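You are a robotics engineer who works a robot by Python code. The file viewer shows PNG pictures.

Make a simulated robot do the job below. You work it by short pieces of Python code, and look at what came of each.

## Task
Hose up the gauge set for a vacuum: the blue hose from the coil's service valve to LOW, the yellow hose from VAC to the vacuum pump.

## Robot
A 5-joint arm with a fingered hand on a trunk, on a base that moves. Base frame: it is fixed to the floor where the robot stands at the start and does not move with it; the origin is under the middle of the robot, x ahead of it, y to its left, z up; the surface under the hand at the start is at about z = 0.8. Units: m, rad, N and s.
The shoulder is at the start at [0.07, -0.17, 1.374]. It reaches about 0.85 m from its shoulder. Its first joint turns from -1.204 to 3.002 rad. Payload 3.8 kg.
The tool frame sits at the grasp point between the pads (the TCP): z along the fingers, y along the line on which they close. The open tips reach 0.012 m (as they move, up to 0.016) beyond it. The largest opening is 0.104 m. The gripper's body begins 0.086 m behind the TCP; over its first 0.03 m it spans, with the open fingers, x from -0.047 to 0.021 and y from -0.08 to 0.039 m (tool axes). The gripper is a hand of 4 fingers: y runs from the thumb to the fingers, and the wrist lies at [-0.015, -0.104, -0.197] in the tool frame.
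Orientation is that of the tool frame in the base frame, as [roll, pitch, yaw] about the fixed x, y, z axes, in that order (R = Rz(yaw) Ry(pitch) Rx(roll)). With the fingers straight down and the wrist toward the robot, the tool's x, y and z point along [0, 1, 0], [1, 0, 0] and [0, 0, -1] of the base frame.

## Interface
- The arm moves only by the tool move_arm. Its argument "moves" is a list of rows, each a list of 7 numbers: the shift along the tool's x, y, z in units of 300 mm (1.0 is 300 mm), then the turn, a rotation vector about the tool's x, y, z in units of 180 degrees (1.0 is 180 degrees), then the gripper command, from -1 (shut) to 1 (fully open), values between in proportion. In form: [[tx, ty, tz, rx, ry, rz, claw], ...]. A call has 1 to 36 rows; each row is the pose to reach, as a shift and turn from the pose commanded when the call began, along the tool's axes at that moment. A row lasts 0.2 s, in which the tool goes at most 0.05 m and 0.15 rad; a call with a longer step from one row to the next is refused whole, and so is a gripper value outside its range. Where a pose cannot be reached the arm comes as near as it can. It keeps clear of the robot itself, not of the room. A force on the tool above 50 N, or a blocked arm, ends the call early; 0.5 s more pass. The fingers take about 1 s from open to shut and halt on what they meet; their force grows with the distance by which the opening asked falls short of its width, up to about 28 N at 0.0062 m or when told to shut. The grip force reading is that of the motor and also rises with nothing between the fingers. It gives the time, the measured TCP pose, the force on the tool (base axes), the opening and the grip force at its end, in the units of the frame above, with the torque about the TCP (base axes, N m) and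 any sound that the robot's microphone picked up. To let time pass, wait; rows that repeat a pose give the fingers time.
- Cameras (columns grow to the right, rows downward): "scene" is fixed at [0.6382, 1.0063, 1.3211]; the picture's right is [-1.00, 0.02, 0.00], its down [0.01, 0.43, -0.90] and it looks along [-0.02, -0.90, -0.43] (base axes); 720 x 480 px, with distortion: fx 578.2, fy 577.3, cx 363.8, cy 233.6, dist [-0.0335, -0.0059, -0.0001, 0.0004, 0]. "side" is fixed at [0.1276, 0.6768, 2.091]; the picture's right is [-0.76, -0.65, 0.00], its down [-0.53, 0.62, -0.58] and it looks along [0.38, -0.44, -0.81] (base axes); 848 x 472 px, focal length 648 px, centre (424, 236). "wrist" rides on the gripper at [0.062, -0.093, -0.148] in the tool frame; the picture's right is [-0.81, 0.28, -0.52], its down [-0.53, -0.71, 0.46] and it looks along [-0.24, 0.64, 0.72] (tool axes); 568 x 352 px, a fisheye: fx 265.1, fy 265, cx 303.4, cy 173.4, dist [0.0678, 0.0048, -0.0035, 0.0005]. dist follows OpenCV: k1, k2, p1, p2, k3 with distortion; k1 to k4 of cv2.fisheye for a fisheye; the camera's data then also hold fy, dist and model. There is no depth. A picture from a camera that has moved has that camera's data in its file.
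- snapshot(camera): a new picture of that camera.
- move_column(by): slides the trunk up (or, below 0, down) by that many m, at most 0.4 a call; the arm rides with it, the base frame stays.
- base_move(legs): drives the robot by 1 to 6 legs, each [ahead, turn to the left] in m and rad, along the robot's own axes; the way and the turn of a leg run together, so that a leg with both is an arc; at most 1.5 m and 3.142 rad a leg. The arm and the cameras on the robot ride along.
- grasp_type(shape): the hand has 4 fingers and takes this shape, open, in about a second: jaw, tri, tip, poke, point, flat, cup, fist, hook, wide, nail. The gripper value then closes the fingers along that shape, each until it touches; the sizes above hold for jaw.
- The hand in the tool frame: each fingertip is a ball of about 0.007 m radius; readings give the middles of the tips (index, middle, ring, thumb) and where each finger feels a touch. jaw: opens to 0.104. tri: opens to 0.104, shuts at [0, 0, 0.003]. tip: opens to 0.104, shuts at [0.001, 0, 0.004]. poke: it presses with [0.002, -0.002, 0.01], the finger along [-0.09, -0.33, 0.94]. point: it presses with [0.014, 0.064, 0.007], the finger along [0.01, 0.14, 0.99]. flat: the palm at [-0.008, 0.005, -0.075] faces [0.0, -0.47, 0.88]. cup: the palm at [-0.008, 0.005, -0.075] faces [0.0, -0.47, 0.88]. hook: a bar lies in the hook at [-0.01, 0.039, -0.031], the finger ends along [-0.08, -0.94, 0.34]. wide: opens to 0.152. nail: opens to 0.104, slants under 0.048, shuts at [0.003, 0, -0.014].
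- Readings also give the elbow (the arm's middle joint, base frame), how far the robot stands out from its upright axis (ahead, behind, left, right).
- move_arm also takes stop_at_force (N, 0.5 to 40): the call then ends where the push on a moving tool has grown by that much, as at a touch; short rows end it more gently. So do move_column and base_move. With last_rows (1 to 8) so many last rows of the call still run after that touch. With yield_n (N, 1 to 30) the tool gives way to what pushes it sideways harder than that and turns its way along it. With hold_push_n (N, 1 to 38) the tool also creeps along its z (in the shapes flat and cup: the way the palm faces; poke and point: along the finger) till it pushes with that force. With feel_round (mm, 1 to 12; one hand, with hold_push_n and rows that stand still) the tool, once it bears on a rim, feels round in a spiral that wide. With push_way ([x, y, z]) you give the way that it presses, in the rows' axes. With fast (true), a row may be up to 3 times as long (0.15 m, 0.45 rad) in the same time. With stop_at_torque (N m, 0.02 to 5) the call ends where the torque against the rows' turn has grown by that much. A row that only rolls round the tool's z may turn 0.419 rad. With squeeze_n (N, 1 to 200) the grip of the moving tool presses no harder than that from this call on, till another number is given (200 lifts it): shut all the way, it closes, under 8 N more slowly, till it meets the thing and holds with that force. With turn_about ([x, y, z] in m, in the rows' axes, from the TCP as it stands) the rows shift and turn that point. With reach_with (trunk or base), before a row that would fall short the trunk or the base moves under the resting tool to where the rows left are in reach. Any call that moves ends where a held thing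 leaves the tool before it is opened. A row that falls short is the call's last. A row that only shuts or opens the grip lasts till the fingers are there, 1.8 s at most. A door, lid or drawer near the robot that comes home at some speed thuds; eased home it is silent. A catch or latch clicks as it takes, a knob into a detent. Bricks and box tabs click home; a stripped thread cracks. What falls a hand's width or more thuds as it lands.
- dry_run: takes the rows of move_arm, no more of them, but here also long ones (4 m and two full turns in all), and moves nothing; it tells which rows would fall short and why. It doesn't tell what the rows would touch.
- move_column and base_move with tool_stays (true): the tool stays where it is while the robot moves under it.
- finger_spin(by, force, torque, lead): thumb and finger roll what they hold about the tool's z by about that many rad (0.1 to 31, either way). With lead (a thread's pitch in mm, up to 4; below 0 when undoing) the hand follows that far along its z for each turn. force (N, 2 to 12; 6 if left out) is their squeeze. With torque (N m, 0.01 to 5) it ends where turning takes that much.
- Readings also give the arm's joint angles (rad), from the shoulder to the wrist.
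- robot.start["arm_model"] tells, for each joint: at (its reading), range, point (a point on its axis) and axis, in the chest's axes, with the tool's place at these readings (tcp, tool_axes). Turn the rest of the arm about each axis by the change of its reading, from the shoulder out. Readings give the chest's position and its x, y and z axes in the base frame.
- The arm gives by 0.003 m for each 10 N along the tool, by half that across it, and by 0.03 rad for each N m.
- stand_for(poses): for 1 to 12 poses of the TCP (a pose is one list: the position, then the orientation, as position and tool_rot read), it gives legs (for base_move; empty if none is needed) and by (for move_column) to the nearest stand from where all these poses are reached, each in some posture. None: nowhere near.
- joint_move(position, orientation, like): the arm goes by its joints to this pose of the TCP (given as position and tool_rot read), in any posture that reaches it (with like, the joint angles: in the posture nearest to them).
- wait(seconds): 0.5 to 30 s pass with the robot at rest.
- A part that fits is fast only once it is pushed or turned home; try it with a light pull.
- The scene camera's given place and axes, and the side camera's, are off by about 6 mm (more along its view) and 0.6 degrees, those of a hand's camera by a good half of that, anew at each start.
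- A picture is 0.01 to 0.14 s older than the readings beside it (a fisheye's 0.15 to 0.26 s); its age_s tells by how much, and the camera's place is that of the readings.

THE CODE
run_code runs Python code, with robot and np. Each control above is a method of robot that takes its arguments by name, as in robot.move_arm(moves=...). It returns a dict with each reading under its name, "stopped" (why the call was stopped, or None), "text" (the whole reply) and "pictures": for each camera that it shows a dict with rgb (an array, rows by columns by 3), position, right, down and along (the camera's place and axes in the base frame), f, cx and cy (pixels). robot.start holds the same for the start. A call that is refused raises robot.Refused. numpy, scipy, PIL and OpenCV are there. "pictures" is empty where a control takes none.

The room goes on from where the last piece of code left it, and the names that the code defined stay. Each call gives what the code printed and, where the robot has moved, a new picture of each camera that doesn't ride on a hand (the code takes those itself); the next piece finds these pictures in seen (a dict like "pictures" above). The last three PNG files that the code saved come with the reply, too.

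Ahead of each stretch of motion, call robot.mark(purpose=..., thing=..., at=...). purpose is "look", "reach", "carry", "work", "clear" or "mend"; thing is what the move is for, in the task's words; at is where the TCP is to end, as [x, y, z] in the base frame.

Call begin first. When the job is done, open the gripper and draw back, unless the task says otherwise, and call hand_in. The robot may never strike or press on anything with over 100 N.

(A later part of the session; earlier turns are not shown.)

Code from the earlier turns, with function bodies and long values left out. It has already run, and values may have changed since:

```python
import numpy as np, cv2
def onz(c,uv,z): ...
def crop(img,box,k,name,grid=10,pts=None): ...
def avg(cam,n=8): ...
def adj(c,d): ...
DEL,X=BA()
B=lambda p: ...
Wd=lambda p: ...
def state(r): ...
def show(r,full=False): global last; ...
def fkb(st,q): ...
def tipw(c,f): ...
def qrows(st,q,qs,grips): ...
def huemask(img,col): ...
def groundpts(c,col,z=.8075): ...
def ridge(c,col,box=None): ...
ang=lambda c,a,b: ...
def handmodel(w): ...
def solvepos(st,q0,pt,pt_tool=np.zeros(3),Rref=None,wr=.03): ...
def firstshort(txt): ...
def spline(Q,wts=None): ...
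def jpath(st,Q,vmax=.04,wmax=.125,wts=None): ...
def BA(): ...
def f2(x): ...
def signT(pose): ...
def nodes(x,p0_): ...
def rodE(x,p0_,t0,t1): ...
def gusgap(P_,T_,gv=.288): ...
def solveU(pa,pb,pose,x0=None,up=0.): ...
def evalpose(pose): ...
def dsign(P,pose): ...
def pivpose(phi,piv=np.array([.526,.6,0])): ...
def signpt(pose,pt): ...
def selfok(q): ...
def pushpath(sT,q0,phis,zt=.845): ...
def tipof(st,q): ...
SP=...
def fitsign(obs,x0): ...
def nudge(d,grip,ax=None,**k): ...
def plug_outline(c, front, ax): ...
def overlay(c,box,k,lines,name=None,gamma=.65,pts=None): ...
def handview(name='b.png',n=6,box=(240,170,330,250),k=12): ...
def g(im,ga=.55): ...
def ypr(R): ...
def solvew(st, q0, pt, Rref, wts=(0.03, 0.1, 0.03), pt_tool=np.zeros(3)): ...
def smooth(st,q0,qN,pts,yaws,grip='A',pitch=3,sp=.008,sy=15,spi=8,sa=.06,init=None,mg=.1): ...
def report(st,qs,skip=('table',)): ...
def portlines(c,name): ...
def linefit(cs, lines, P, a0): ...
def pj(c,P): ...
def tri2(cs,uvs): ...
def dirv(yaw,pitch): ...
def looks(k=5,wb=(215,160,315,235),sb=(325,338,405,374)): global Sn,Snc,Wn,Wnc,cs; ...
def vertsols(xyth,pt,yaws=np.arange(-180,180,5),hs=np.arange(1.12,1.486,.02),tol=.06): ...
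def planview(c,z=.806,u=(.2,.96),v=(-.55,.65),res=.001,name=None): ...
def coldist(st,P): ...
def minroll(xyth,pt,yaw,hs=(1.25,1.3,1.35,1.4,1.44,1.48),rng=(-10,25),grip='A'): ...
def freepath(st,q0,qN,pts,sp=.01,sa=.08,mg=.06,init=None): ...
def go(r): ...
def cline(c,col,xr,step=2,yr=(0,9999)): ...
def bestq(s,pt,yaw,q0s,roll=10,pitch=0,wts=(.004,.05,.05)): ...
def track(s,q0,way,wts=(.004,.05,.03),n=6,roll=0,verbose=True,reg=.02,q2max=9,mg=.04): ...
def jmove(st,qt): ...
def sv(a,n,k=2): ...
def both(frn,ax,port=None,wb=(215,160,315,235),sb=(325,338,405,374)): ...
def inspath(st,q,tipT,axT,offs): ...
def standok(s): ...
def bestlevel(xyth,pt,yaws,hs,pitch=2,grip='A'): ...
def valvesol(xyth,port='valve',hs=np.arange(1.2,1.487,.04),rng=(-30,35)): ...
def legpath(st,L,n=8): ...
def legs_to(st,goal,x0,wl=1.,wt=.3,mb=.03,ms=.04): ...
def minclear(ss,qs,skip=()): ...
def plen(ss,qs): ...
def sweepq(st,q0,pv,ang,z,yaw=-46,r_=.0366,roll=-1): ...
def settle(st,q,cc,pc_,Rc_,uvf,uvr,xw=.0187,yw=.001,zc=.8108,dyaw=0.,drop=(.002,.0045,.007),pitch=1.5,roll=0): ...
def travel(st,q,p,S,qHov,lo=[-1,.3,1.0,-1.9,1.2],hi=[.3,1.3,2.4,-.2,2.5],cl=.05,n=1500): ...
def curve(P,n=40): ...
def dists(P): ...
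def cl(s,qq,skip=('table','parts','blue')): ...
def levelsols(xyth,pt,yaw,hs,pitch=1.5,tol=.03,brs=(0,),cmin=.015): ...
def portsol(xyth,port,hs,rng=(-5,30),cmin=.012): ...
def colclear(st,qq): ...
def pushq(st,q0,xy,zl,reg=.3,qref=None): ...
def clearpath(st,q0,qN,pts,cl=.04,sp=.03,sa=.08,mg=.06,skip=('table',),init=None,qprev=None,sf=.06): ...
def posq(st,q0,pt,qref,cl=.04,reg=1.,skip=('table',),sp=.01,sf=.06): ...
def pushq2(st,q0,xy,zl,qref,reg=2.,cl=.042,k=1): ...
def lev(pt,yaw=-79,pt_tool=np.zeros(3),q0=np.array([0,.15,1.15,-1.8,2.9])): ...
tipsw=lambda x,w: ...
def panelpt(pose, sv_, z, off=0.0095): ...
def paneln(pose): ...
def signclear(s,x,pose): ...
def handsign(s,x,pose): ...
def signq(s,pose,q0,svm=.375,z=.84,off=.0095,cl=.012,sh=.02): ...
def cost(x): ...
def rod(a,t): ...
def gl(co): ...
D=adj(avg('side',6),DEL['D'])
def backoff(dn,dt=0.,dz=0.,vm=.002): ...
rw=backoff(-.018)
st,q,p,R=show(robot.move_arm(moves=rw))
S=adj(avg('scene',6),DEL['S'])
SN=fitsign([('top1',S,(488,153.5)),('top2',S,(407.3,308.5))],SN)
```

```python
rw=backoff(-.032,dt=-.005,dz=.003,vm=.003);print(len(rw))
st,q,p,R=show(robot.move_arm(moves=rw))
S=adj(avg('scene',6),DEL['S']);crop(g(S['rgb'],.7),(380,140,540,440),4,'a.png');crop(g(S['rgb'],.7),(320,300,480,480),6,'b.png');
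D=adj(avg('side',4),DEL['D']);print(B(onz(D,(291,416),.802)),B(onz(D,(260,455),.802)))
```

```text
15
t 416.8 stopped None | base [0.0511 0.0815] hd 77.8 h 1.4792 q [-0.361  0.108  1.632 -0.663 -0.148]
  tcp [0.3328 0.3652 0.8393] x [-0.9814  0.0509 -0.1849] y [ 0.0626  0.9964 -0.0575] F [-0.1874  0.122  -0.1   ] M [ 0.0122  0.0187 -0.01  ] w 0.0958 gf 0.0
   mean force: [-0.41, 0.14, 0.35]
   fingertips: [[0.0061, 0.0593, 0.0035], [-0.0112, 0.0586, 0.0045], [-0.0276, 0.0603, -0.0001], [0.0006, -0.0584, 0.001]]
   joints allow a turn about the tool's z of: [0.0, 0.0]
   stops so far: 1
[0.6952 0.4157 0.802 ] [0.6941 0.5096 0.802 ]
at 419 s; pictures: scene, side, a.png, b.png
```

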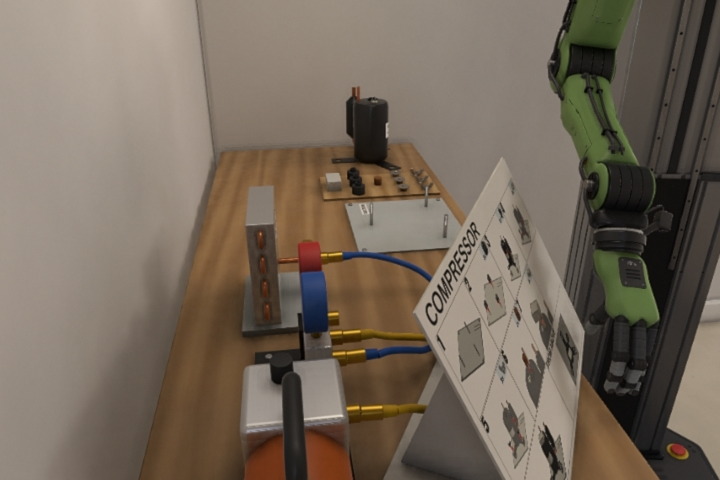

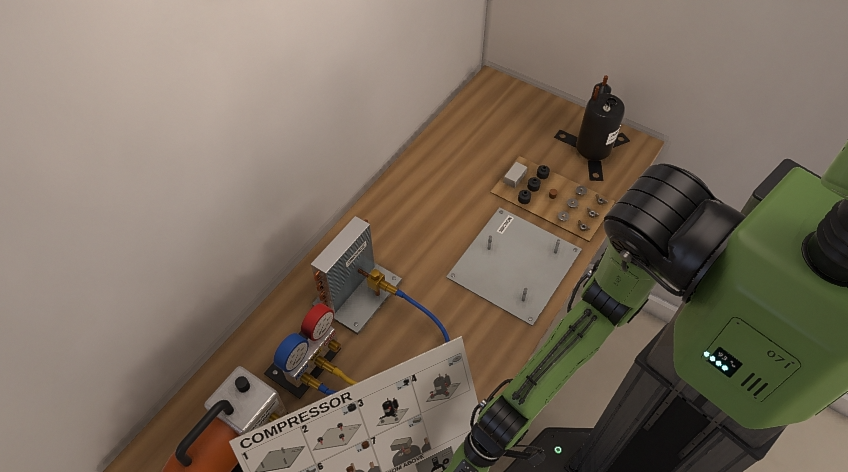

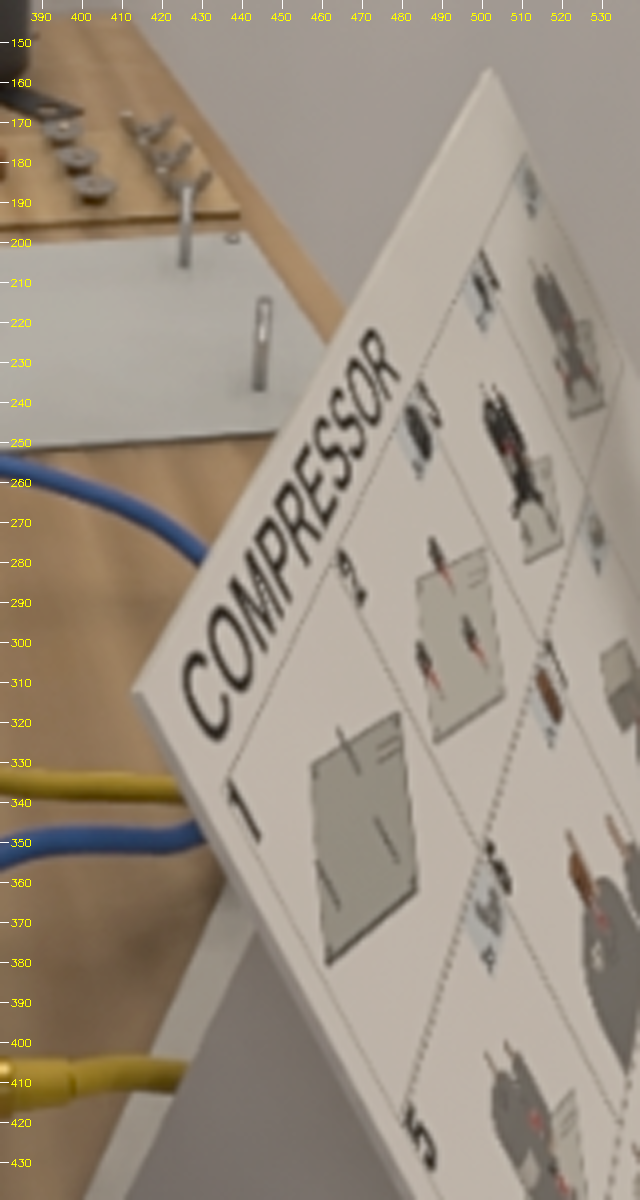

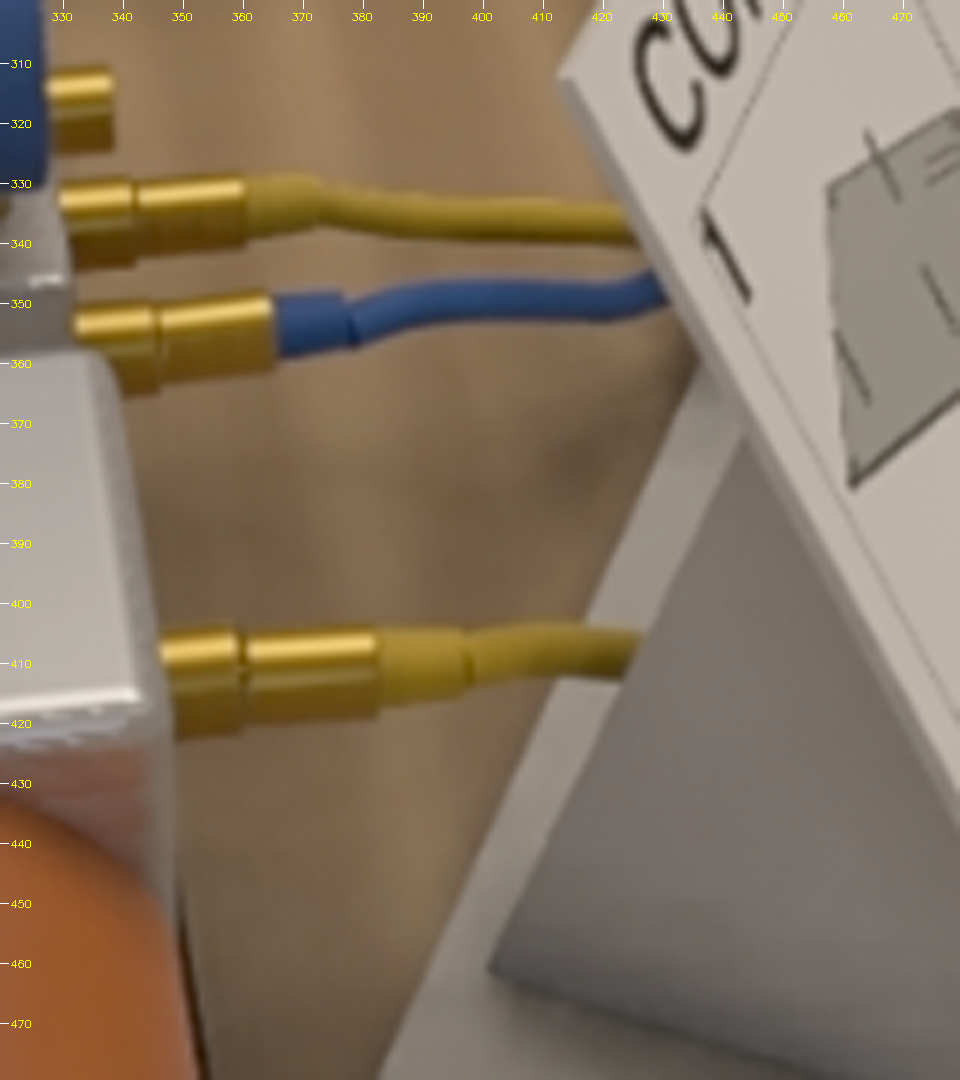

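```python
crop(g(D['rgb'],.7),(440,320,490,370),12,'c.png');crop(g(D['rgb'],.7),(210,420,260,470),12,'b.png')
SN=fitsign([('top1',S,(501.8,156.3)),('top2',S,(412.8,312.2)),('foot2',S,(401.5,460.7))],SN)
for k in SP: print(k,signpt(SN,SP[k]).round(3),pj(S,signpt(SN,SP[k])).round(1),pj(D,signpt(SN,SP[k])).round(1))
st0=robot.start['pictures']['scene'];sv(g(st0['rgb'],.7),'a.png',2)
```

```text
sign du -0.0278 dv -0.0200 rot -29.3 res [-0.2  0.2 -0.3 -0.3  0.6  0.3] centre-line shifts [0.0311, 0.0269, 0.0342, 0.0579]
top1 [0.444 0.187 1.062] [[501.6 156.5]] [[461.2 335.2]]
top2 [0.653 0.548 1.062] [[412.5 311.9]] [[229.  439.4]]
foot1 [0.511 0.243 0.804] [[454.  336.2]] [[413.5 396.3]]
foot2 [0.636 0.463 0.804] [[402.1 461. ]] [[297.8 451.5]]
base1 [0.479 0.166 0.804] [[459.9 306.4]] [[446.8 375.6]]
base2 [0.685 0.529 0.804] [[368.5 516.9]] [[256.4 465.9]]
bot1 [0.314 0.262 0.804] [[584.2 331.6]] [[491.2 458.2]]
at 419 s; pictures: c.png, b.png, a.png
```

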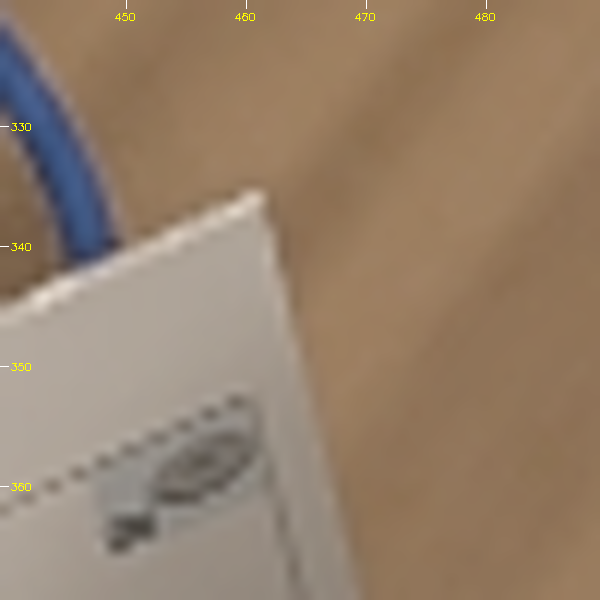

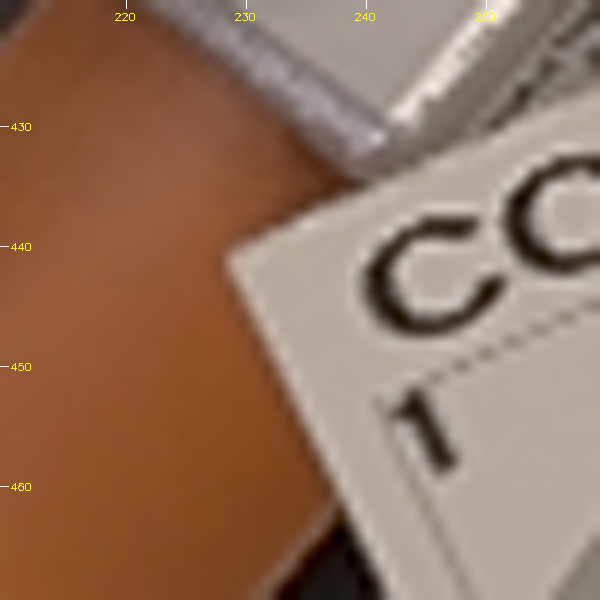

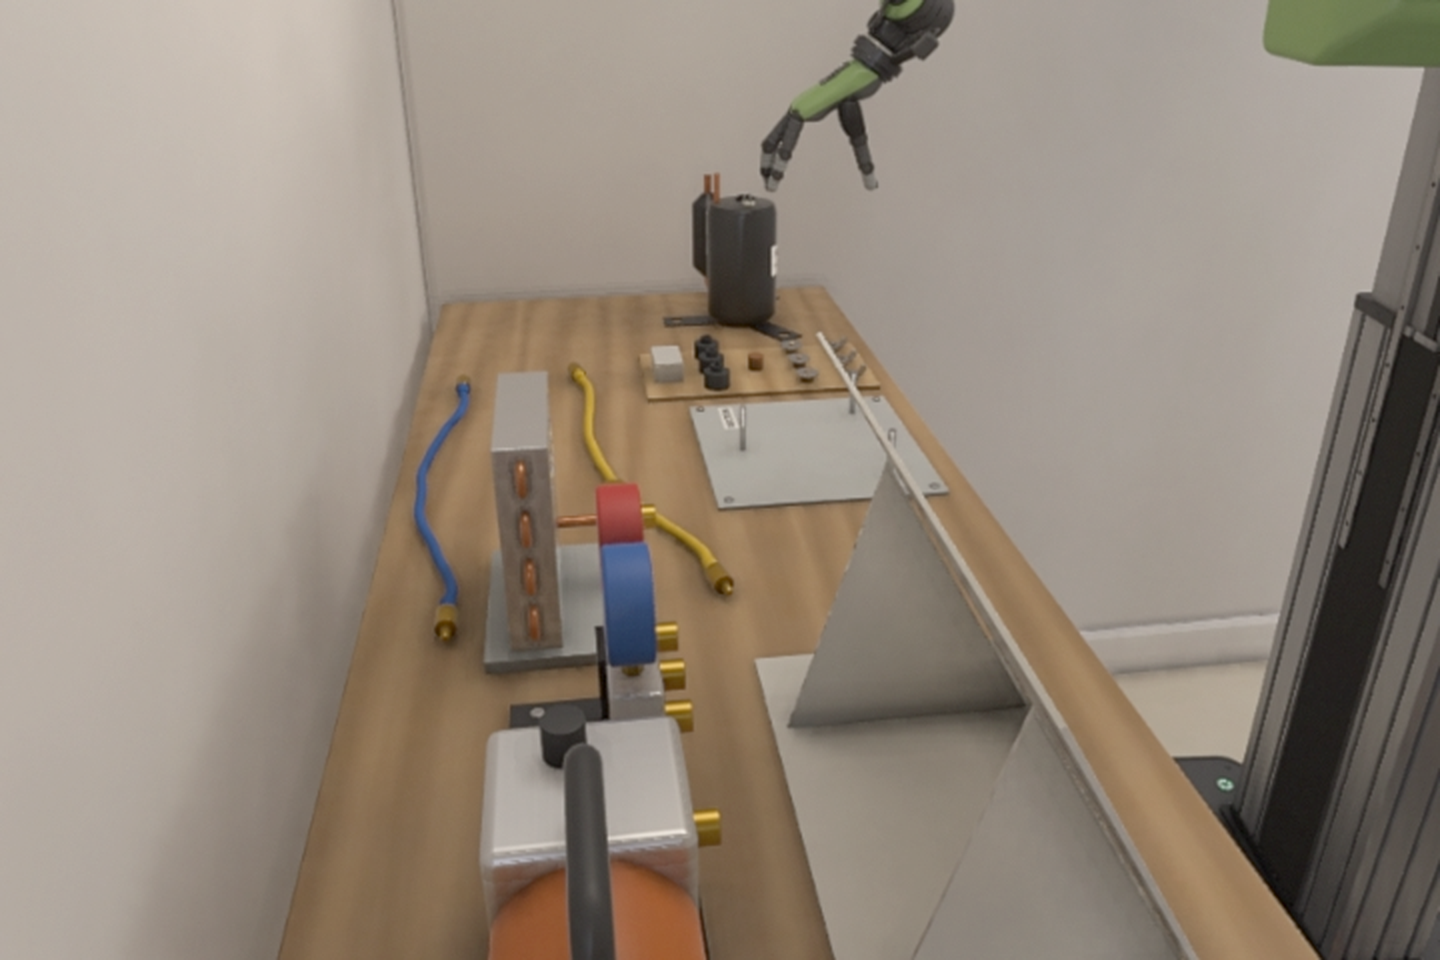

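```python
S1=S;r=robot.wait(seconds=8);S=adj(avg('scene',6),DEL['S'])
def shift(a,b,box):
    x0,y0,x1,y1=box;A=cv2.cvtColor(a['rgb'][y0:y1,x0:x1],cv2.COLOR_RGB2GRAY).astype(np.float32);Bm=cv2.cvtColor(b['rgb'][y0:y1,x0:x1],cv2.COLOR_RGB2GRAY).astype(np.float32)
    M=np.eye(2,3,dtype=np.float32);cv2.findTransformECC(A,Bm,M,cv2.MOTION_TRANSLATION,(3,200,1e-6));return M[:,2].round(2)
for box in[(480,150,530,240),(415,270,470,380),(520,300,575,400),(300,240,345,345)]: print(box,shift(S1,S,box))
```

```text
(480, 150, 530, 240) [0. 0.]
(415, 270, 470, 380) [0. 0.]
(520, 300, 575, 400) [ 0.   -0.01]
(300, 240, 345, 345) [0. 0.]
at 430 s; pictures: scene, side
```

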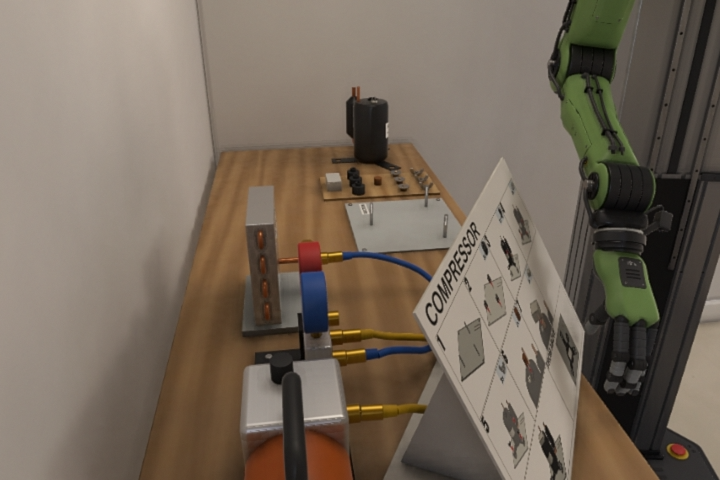

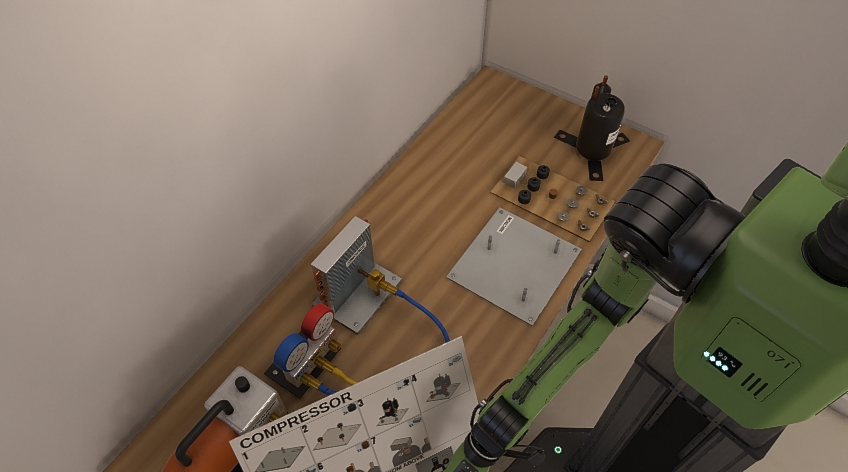

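```python
st,q,p,R=state(r);last=r;pm,Rm=fkb(st,q);tb=np.array([0,-.06,.002])
th_=SN[2];nv=np.array([np.cos(th_),np.sin(th_),0]);tv_=np.array([-np.sin(th_),np.cos(th_),0])
c1=panelpt(SN,.229,.834,.0171);print(pm+Rm@tb,c1)
way=[c1-nv*.014+tv_*.015,c1-nv*.006,c1+nv*.018-tv_*.005+[0,0,.001],c1+nv*.038-tv_*.012+[0,0,.002]]
Q=[q]
for w_ in way: Q.append(solvew(st,Q[-1],w_,Rm,wts=(.03,.03,.1),pt_tool=tb))
report(st,Q,skip=('sign','gus0','gus1'));print([handsign(st,x,SN).round(3).tolist() for x in Q[:3]],[round(colclear(st,x),3) for x in Q])
qs=jpath(st,Q[:3],vmax=.012)+jpath(st,Q[2:],vmax=.004);print(len(qs))
rw=qrows(st,q,qs,[1]*len(qs));t=robot.dry_run(moves=rw)['text'];assert 'every row' in t,t
robot.mark(purpose='work',thing='instruction sign (square it up)',at=[float(v) for v in Wd(fkb(st,Q[-1])[0])])
st,q,p,R=show(robot.move_arm(moves=rw,stop_at_force=13))
S=adj(avg('scene',6),DEL['S']);crop(g(S['rgb'],.7),(380,140,540,480),4,'a.png');
```

```text
[0.3286 0.3039 0.8397] [0.3233 0.2799 0.834 ]
[-0.36  0.11  1.63 -0.66 -0.15] [0.332 0.364 0.838] [177. -11.  -3.] self 0.15 {'table': 0.031}
[-0.37  0.09  1.62 -0.64 -0.16] [0.322 0.36  0.833] [177. -10.  -3.] self 0.13 {'table': 0.025}
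[-0.42  0.1   1.64 -0.62 -0.15] [0.321 0.343 0.833] [177. -10.  -3.] self 0.10 {'table': 0.025}
[-0.45  0.15  1.66 -0.6  -0.12] [0.34  0.327 0.833] [177. -11.  -3.] self 0.12 {'table': 0.017}
[-0.48  0.19  1.67 -0.58 -0.09] [0.354 0.311 0.834] [177. -12.  -3.] self 0.16 {'table': 0.018, 'yel': 0.078}
[[0.056, 0.065, 0.066, 0.066, 0.073, 0.068, 0.033, 0.069], [0.058, 0.068, 0.068, 0.069, 0.074, 0.071, 0.036, 0.071], [0.052, 0.061, 0.062, 0.062, 0.068, 0.064, 0.029, 0.064]] [0.054, 0.046, 0.048, 0.065, 0.08]
19
t 436.6 stopped None | base [0.0504 0.0828] hd 77.8 h 1.4801 q [-0.483  0.194  1.67  -0.586 -0.068]
  tcp [0.3559 0.3115 0.8359] x [-0.9757  0.0643 -0.2094] y [ 0.0787  0.995  -0.0612] F [-6.623   1.0565  3.4   ] M [-0.2495  0.0184 -0.43  ] w 0.0967 gf 0.1
   fingertips: [[0.0061, 0.0593, 0.0035], [-0.0112, 0.0586, 0.0045], [-0.0276, 0.0603, -0.0001], [0.005, -0.0583, 0.0006]]
   touch: [-, -, -, [-0.0009, -0.0647, 0.0057]]
   joints allow a turn about the tool's z of: [0.0, 0.0]
   stops so far: 1
at 437 s; pictures: scene, side, a.png
```

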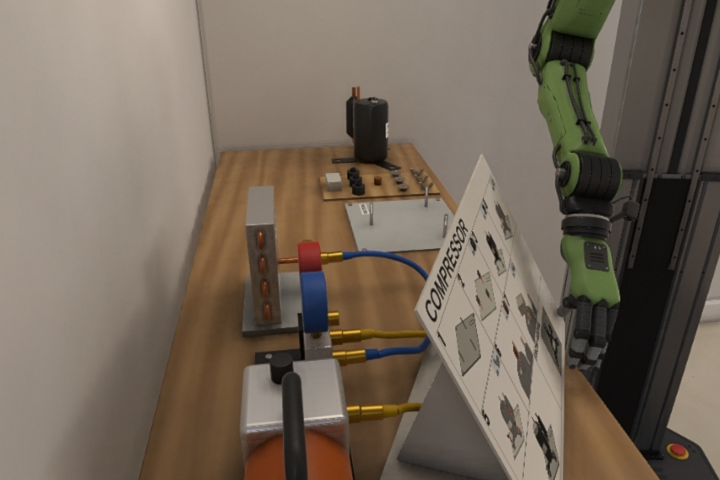

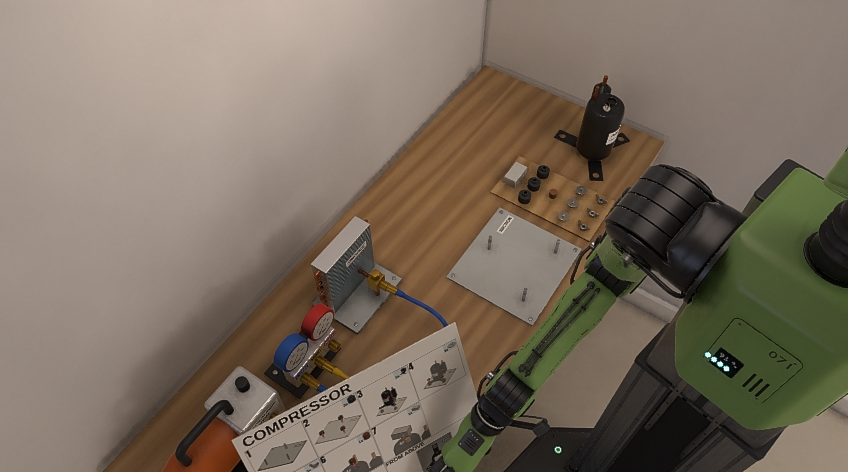

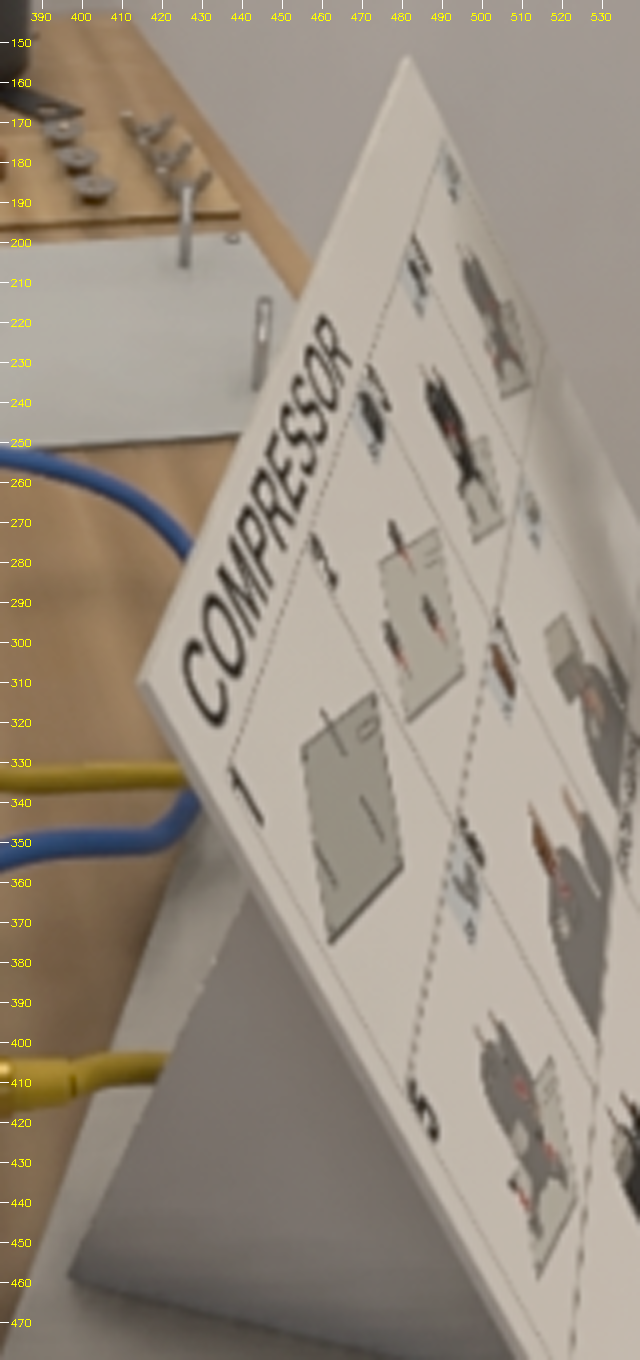

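```python
SN=fitsign([('top1',S,(481.3,153.3)),('top2',S,(414.2,309.8)),('foot2',S,(397,458))],SN)
for k in SP: print(k,signpt(SN,SP[k]).round(3))
```

```text
sign du -0.0185 dv -0.0338 rot -25.2 res [-0.2  0.2 -0.4 -0.5  0.7  0.4] centre-line shifts [0.0118, 0.0298, 0.0386, 0.0616]
top1 [0.468 0.17  1.062]
top2 [0.651 0.545 1.062]
foot1 [0.531 0.23  0.804]
foot2 [0.64  0.459 0.804]
base1 [0.505 0.151 0.804]
base2 [0.684 0.528 0.804]
bot1 [0.333 0.236 0.804]
at 437 s; pictures: none, as the robot has not moved
```

```python
def thumbpath(offs,vm=.004):
    th_=SN[2];nv=np.array([np.cos(th_),np.sin(th_),0]);tv_=np.array([-np.sin(th_),np.cos(th_),0])
    pm,Rm=fkb(st,q);Q=[q]
    for a,b,c_ in offs: Q.append(solvew(st,Q[-1],pm+Rm@tb+nv*a+tv_*b+[0,0,c_],Rm,wts=(.03,.03,.1),pt_tool=tb))
    report(st,Q[1:],skip=('sign','gus0','gus1'));qs=jpath(st,Q,vmax=vm);return qs
qs=thumbpath([(.012,0,.0005),(.024,0,.001)])
rw=qrows(st,q,qs,[1]*len(qs));t=robot.dry_run(moves=rw)['text'];assert 'every row' in t,t
st,q,p,R=show(robot.move_arm(moves=rw,stop_at_force=9))
S=adj(avg('scene',6),DEL['S']);crop(g(S['rgb'],.7),(380,140,540,480),4,'a.png');
```

```text
[-0.49  0.22  1.67 -0.58 -0.05] [0.366 0.307 0.836] [176. -13.  -4.] self 0.19 {'table': 0.019, 'yel': 0.066}
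[-0.5   0.25  1.66 -0.56 -0.03] [0.376 0.301 0.837] [176. -13.  -4.] self 0.22 {'table': 0.02, 'yel': 0.056}
t 439.2 stopped None | base [0.0501 0.0828] hd 77.8 h 1.4801 q [-0.497  0.248  1.67  -0.576 -0.026]
  tcp [0.3766 0.3026 0.8382] x [-0.9705  0.0689 -0.2309] y [ 0.0857  0.9943 -0.0638] F [-9.7509  0.1045  3.5   ] M [-0.2118  0.0845 -0.63  ] w 0.1023 gf 0.0
   fingertips: [[0.0061, 0.0593, 0.0035], [-0.0112, 0.0586, 0.0045], [-0.0276, 0.0603, -0.0001], [0.0087, -0.0584, 0.0019]]
   touch: [-, -, -, [0.0042, -0.0662, 0.0053]]
   joints allow a turn about the tool's z of: [0.0, 0.0]
   stops so far: 1
at 439 s; pictures: scene, side, a.png
```

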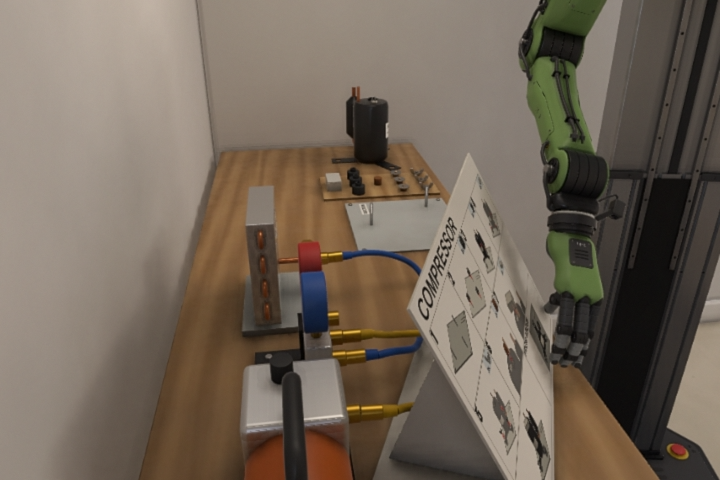

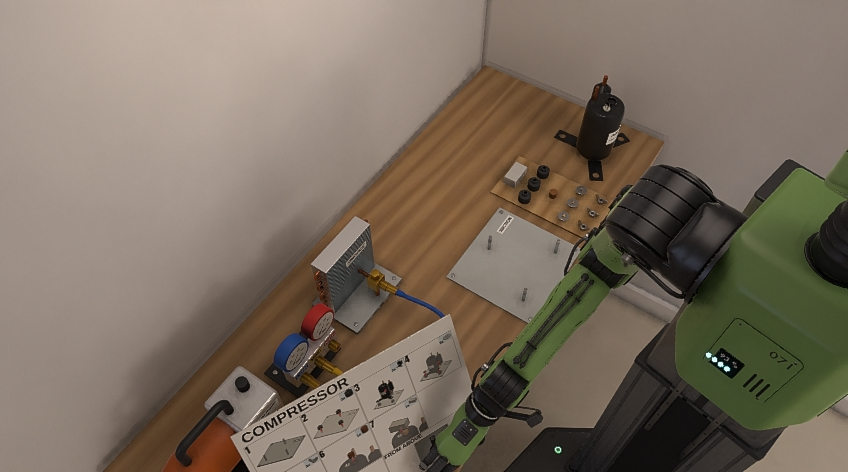

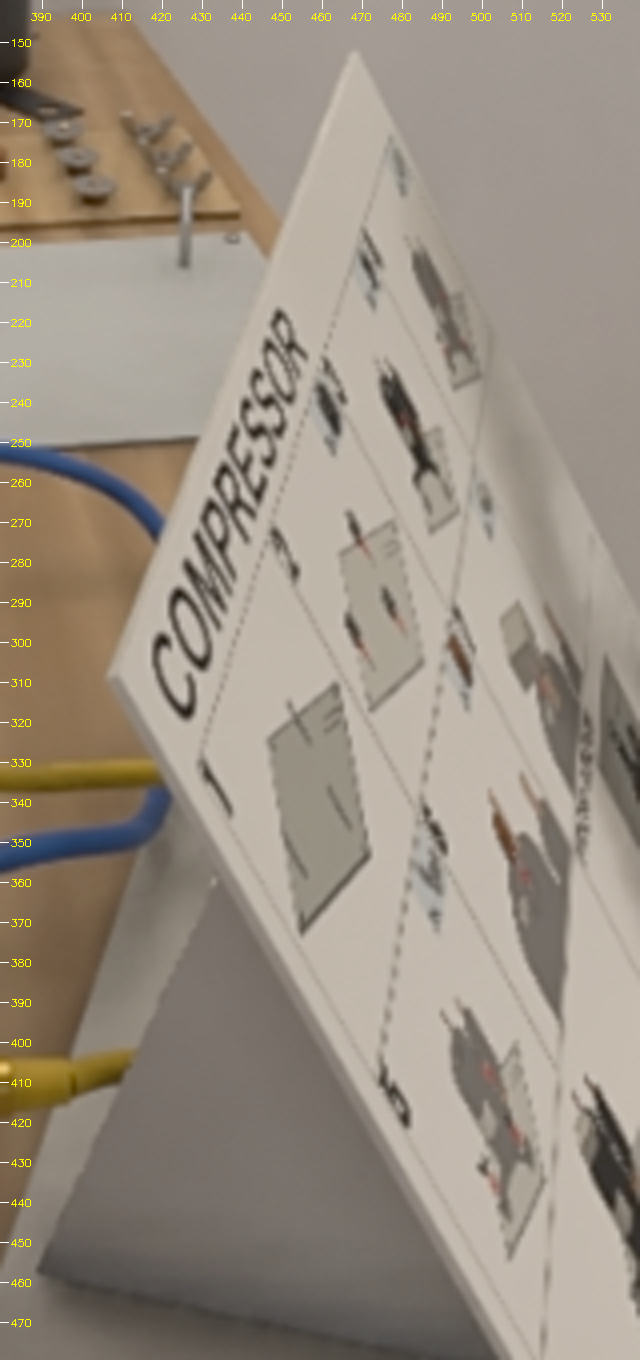

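```python
SN=fitsign([('top1',S,(468.2,152.2)),('top2',S,(406.8,308.5)),('foot2',S,(389.5,457))],SN)
print({k:signpt(SN,SP[k]).round(3).tolist() for k in('foot1','base2')})
qs=thumbpath([(-.012,-.003,-.001),(-.027,-.012,-.002)],vm=.003);qs+=[qs[-1]]*2
rw=qrows(st,q,qs,[1]*len(qs));t=robot.dry_run(moves=rw)['text'];assert 'every row' in t,t
st,q,p,R=show(robot.move_arm(moves=rw))
S=adj(avg('scene',6),DEL['S']);crop(g(S['rgb'],.7),(380,140,540,480),4,'a.png');
```

```text
sign du -0.0081 dv -0.0406 rot -23.5 res [-0.2  0.2 -0.4 -0.3  0.8  0.3] centre-line shifts [0.0023, 0.0328, 0.0414, 0.0634]
{'foot1': [0.546, 0.224, 0.804], 'base2': [0.69, 0.527, 0.804]}
[-0.5   0.22  1.68 -0.58 -0.04] [0.364 0.304 0.837] [176. -12.  -4.] self 0.19 {'table': 0.02, 'yel': 0.067}
[-0.51  0.19  1.69 -0.58 -0.06] [0.347 0.302 0.836] [176. -11.  -4.] self 0.15 {'table': 0.019}
t 442.6 stopped None | base [0.0514 0.0828] hd 77.8 h 1.4806 q [-0.513  0.18   1.677 -0.555 -0.084]
  tcp [0.3473 0.3019 0.8333] x [-0.9776  0.0527 -0.2036] y [ 0.0652  0.9963 -0.0554] F [-0.7383  0.5873  0.1   ] M [-0.0187  0.0122 -0.04  ] w 0.0967 gf 0.1
   mean force: [-0.65, -0.03, 0.21]
   fingertips: [[0.0061, 0.0593, 0.0035], [-0.0112, 0.0586, 0.0045], [-0.0276, 0.0603, -0.0001], [0.0, -0.056, 0.0016]]
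   touch: [-, -, -, [-0.0062, -0.063, 0.006]]
   joints allow a turn about the tool's z of: [0.0, 0.0]
   stops so far: 1
at 443 s; pictures: scene, side, a.png
```

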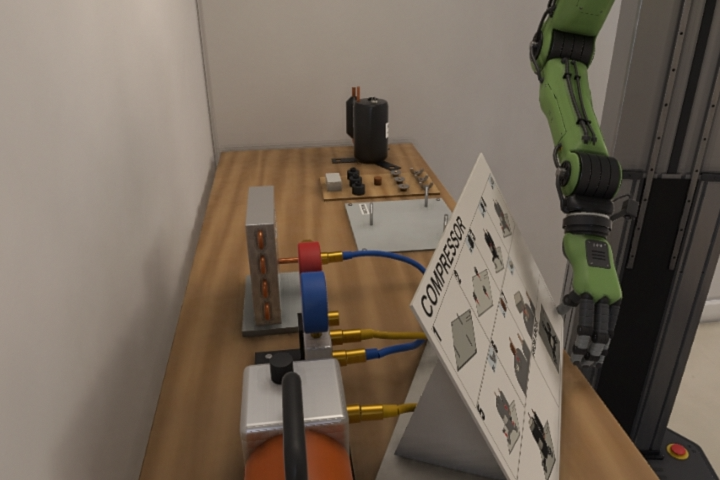

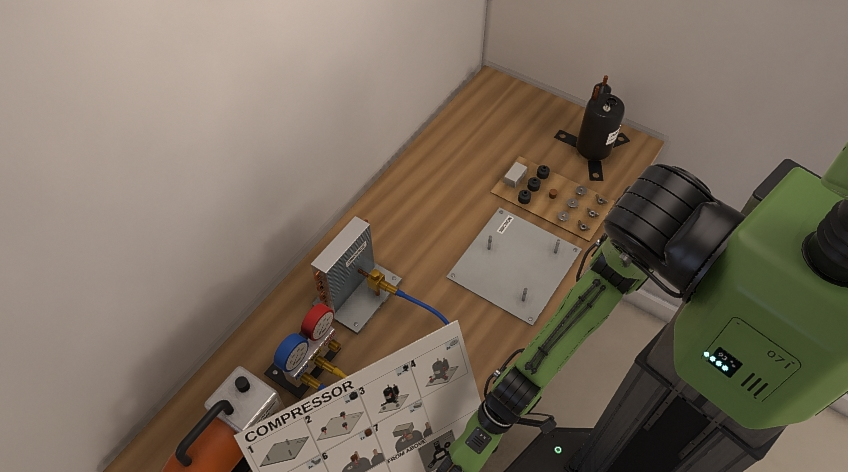

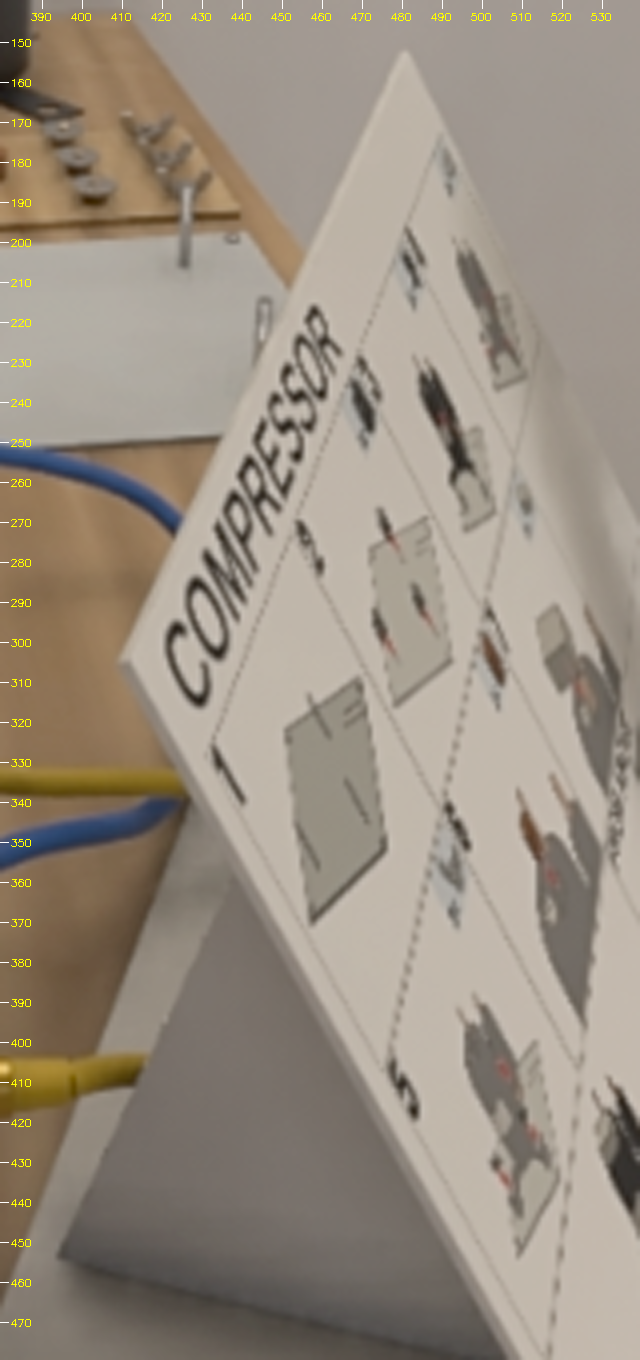

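```python
SN=fitsign([('top1',S,(481,152)),('top2',S,(409.8,304)),('foot2',S,(394.3,453))],SN)
print({k:signpt(SN,SP[k]).round(3).tolist() for k in('foot1','base2')})
qs=thumbpath([(-.015,.002,0),(-.034,.008,.004)],vm=.003);qs+=[qs[-1]]*2
rw=qrows(st,q,qs,[1]*len(qs));t=robot.dry_run(moves=rw)['text'];assert 'every row' in t,t
robot.mark(purpose='clear',thing='instruction sign',at=[float(v) for v in Wd(fkb(st,qs[-1])[0])])
st,q,p,R=show(robot.move_arm(moves=rw))
S=adj(avg('scene',6),DEL['S']);crop(g(S['rgb'],.7),(380,140,540,480),4,'a.png');
```

```text
sign du -0.0181 dv -0.0407 rot -25.8 res [-0.3  0.1 -0.6 -0.   1.1  0.1] centre-line shifts [0.0086, 0.0354, 0.0445, 0.0684]
{'foot1': [0.53, 0.223, 0.804], 'base2': [0.686, 0.52, 0.804]}
[-0.5   0.15  1.68 -0.57 -0.11] [0.333 0.31  0.834] [177. -11.  -3.] self 0.12 {'table': 0.027}
[-0.48  0.11  1.69 -0.6  -0.13] [0.319 0.324 0.838] [177. -10.  -3.] self 0.08 {'table': 0.031}
t 446.2 stopped None | base [0.0516 0.0827] hd 77.8 h 1.4806 q [-0.483  0.113  1.696 -0.602 -0.131]
  tcp [0.3213 0.322  0.8373] x [-0.9836  0.051  -0.1731] y [ 0.061   0.9967 -0.0528] F [-0.6729  0.278  -1.1   ] M [-0.0133 -0.0287  0.01  ] w 0.0945 gf 0.0
   mean force: [-0.01, 0.2, 0.44]
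   fingertips: [[0.0061, 0.0593, 0.0035], [-0.0112, 0.0586, 0.0045], [-0.0276, 0.0603, -0.0001], [0.0002, -0.0592, 0.0013]]
   joints allow a turn about the tool's z of: [0.0, 0.0]
   stops so far: 1
at 447 s; pictures: scene, side, a.png
```

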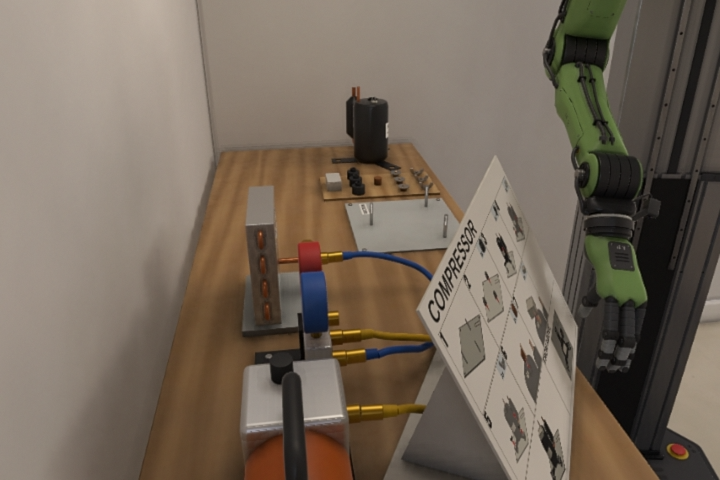

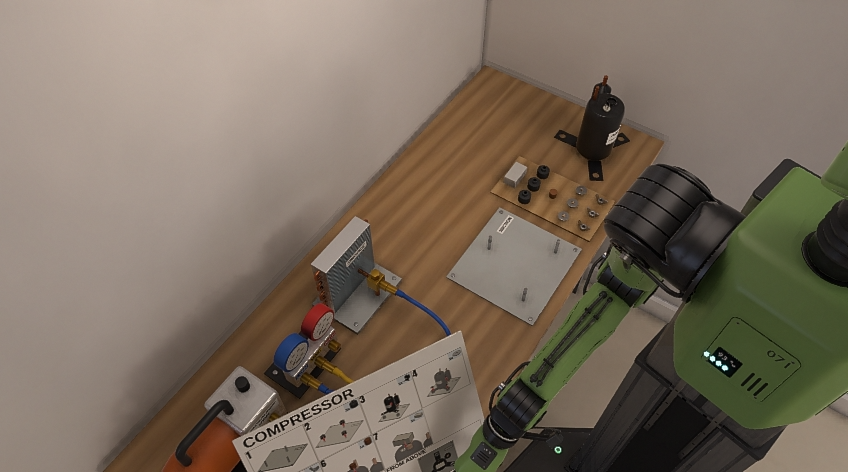

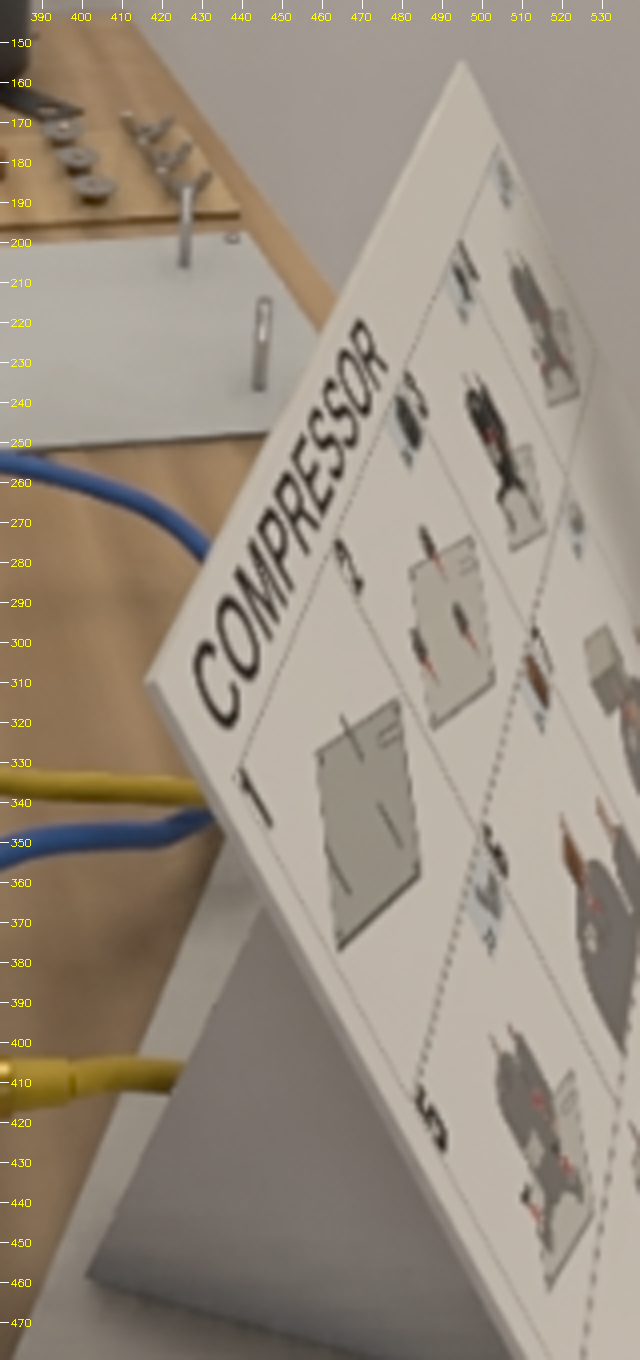

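```python
D=adj(avg('side',8),DEL['D'])
SN=fitsign([('top1',S,(495,154.5)),('top2',S,(415.8,309.8)),('foot2',S,(401.5,458.3))],SN)
for k in SP: print(k,signpt(SN,SP[k]).round(3),pj(D,signpt(SN,SP[k])).round(1))
S00=adj(robot.start['pictures']['scene'],DEL['S']);D00=adj(robot.start['pictures']['side'],DEL['D'])
def outl(pose): 
    e=lambda a,b:np.linspace(signpt(pose,SP[a]),signpt(pose,SP[b]),12);return [e('top1','top2'),e('base1','base2'),e('top1','bot1'),e('foot1','foot2')]
overlay(S00,(340,140,620,480),4,[pj(S00,l) for l in outl((0,0,0))],'a.png');overlay(D00,(200,280,500,472),5,[pj(D00,l) for l in outl((0,0,0))],'b.png');overlay(D,(200,280,500,472),5,[pj(D,l) for l in outl(SN)[::2]],'c.png');
```

```text
sign du -0.0267 dv -0.0271 rot -27.7 res [-0.2  0.3 -0.3 -0.3  0.7  0.3] centre-line shifts [0.0235, 0.0298, 0.038, 0.0617]
top1 [0.451 0.178 1.062] [[460.5 329.6]]
top2 [0.649 0.545 1.062] [[231.8 438.9]]
foot1 [0.517 0.236 0.804] [[413.2 392.4]]
foot2 [0.635 0.46  0.804] [[299.2 450.3]]
base1 [0.487 0.158 0.804] [[445.8 371. ]]
base2 [0.682 0.527 0.804] [[258.1 465.8]]
bot1 [0.319 0.25  0.804] [[492.2 451.6]]
at 450 s; pictures: a.png, b.png, c.png
```

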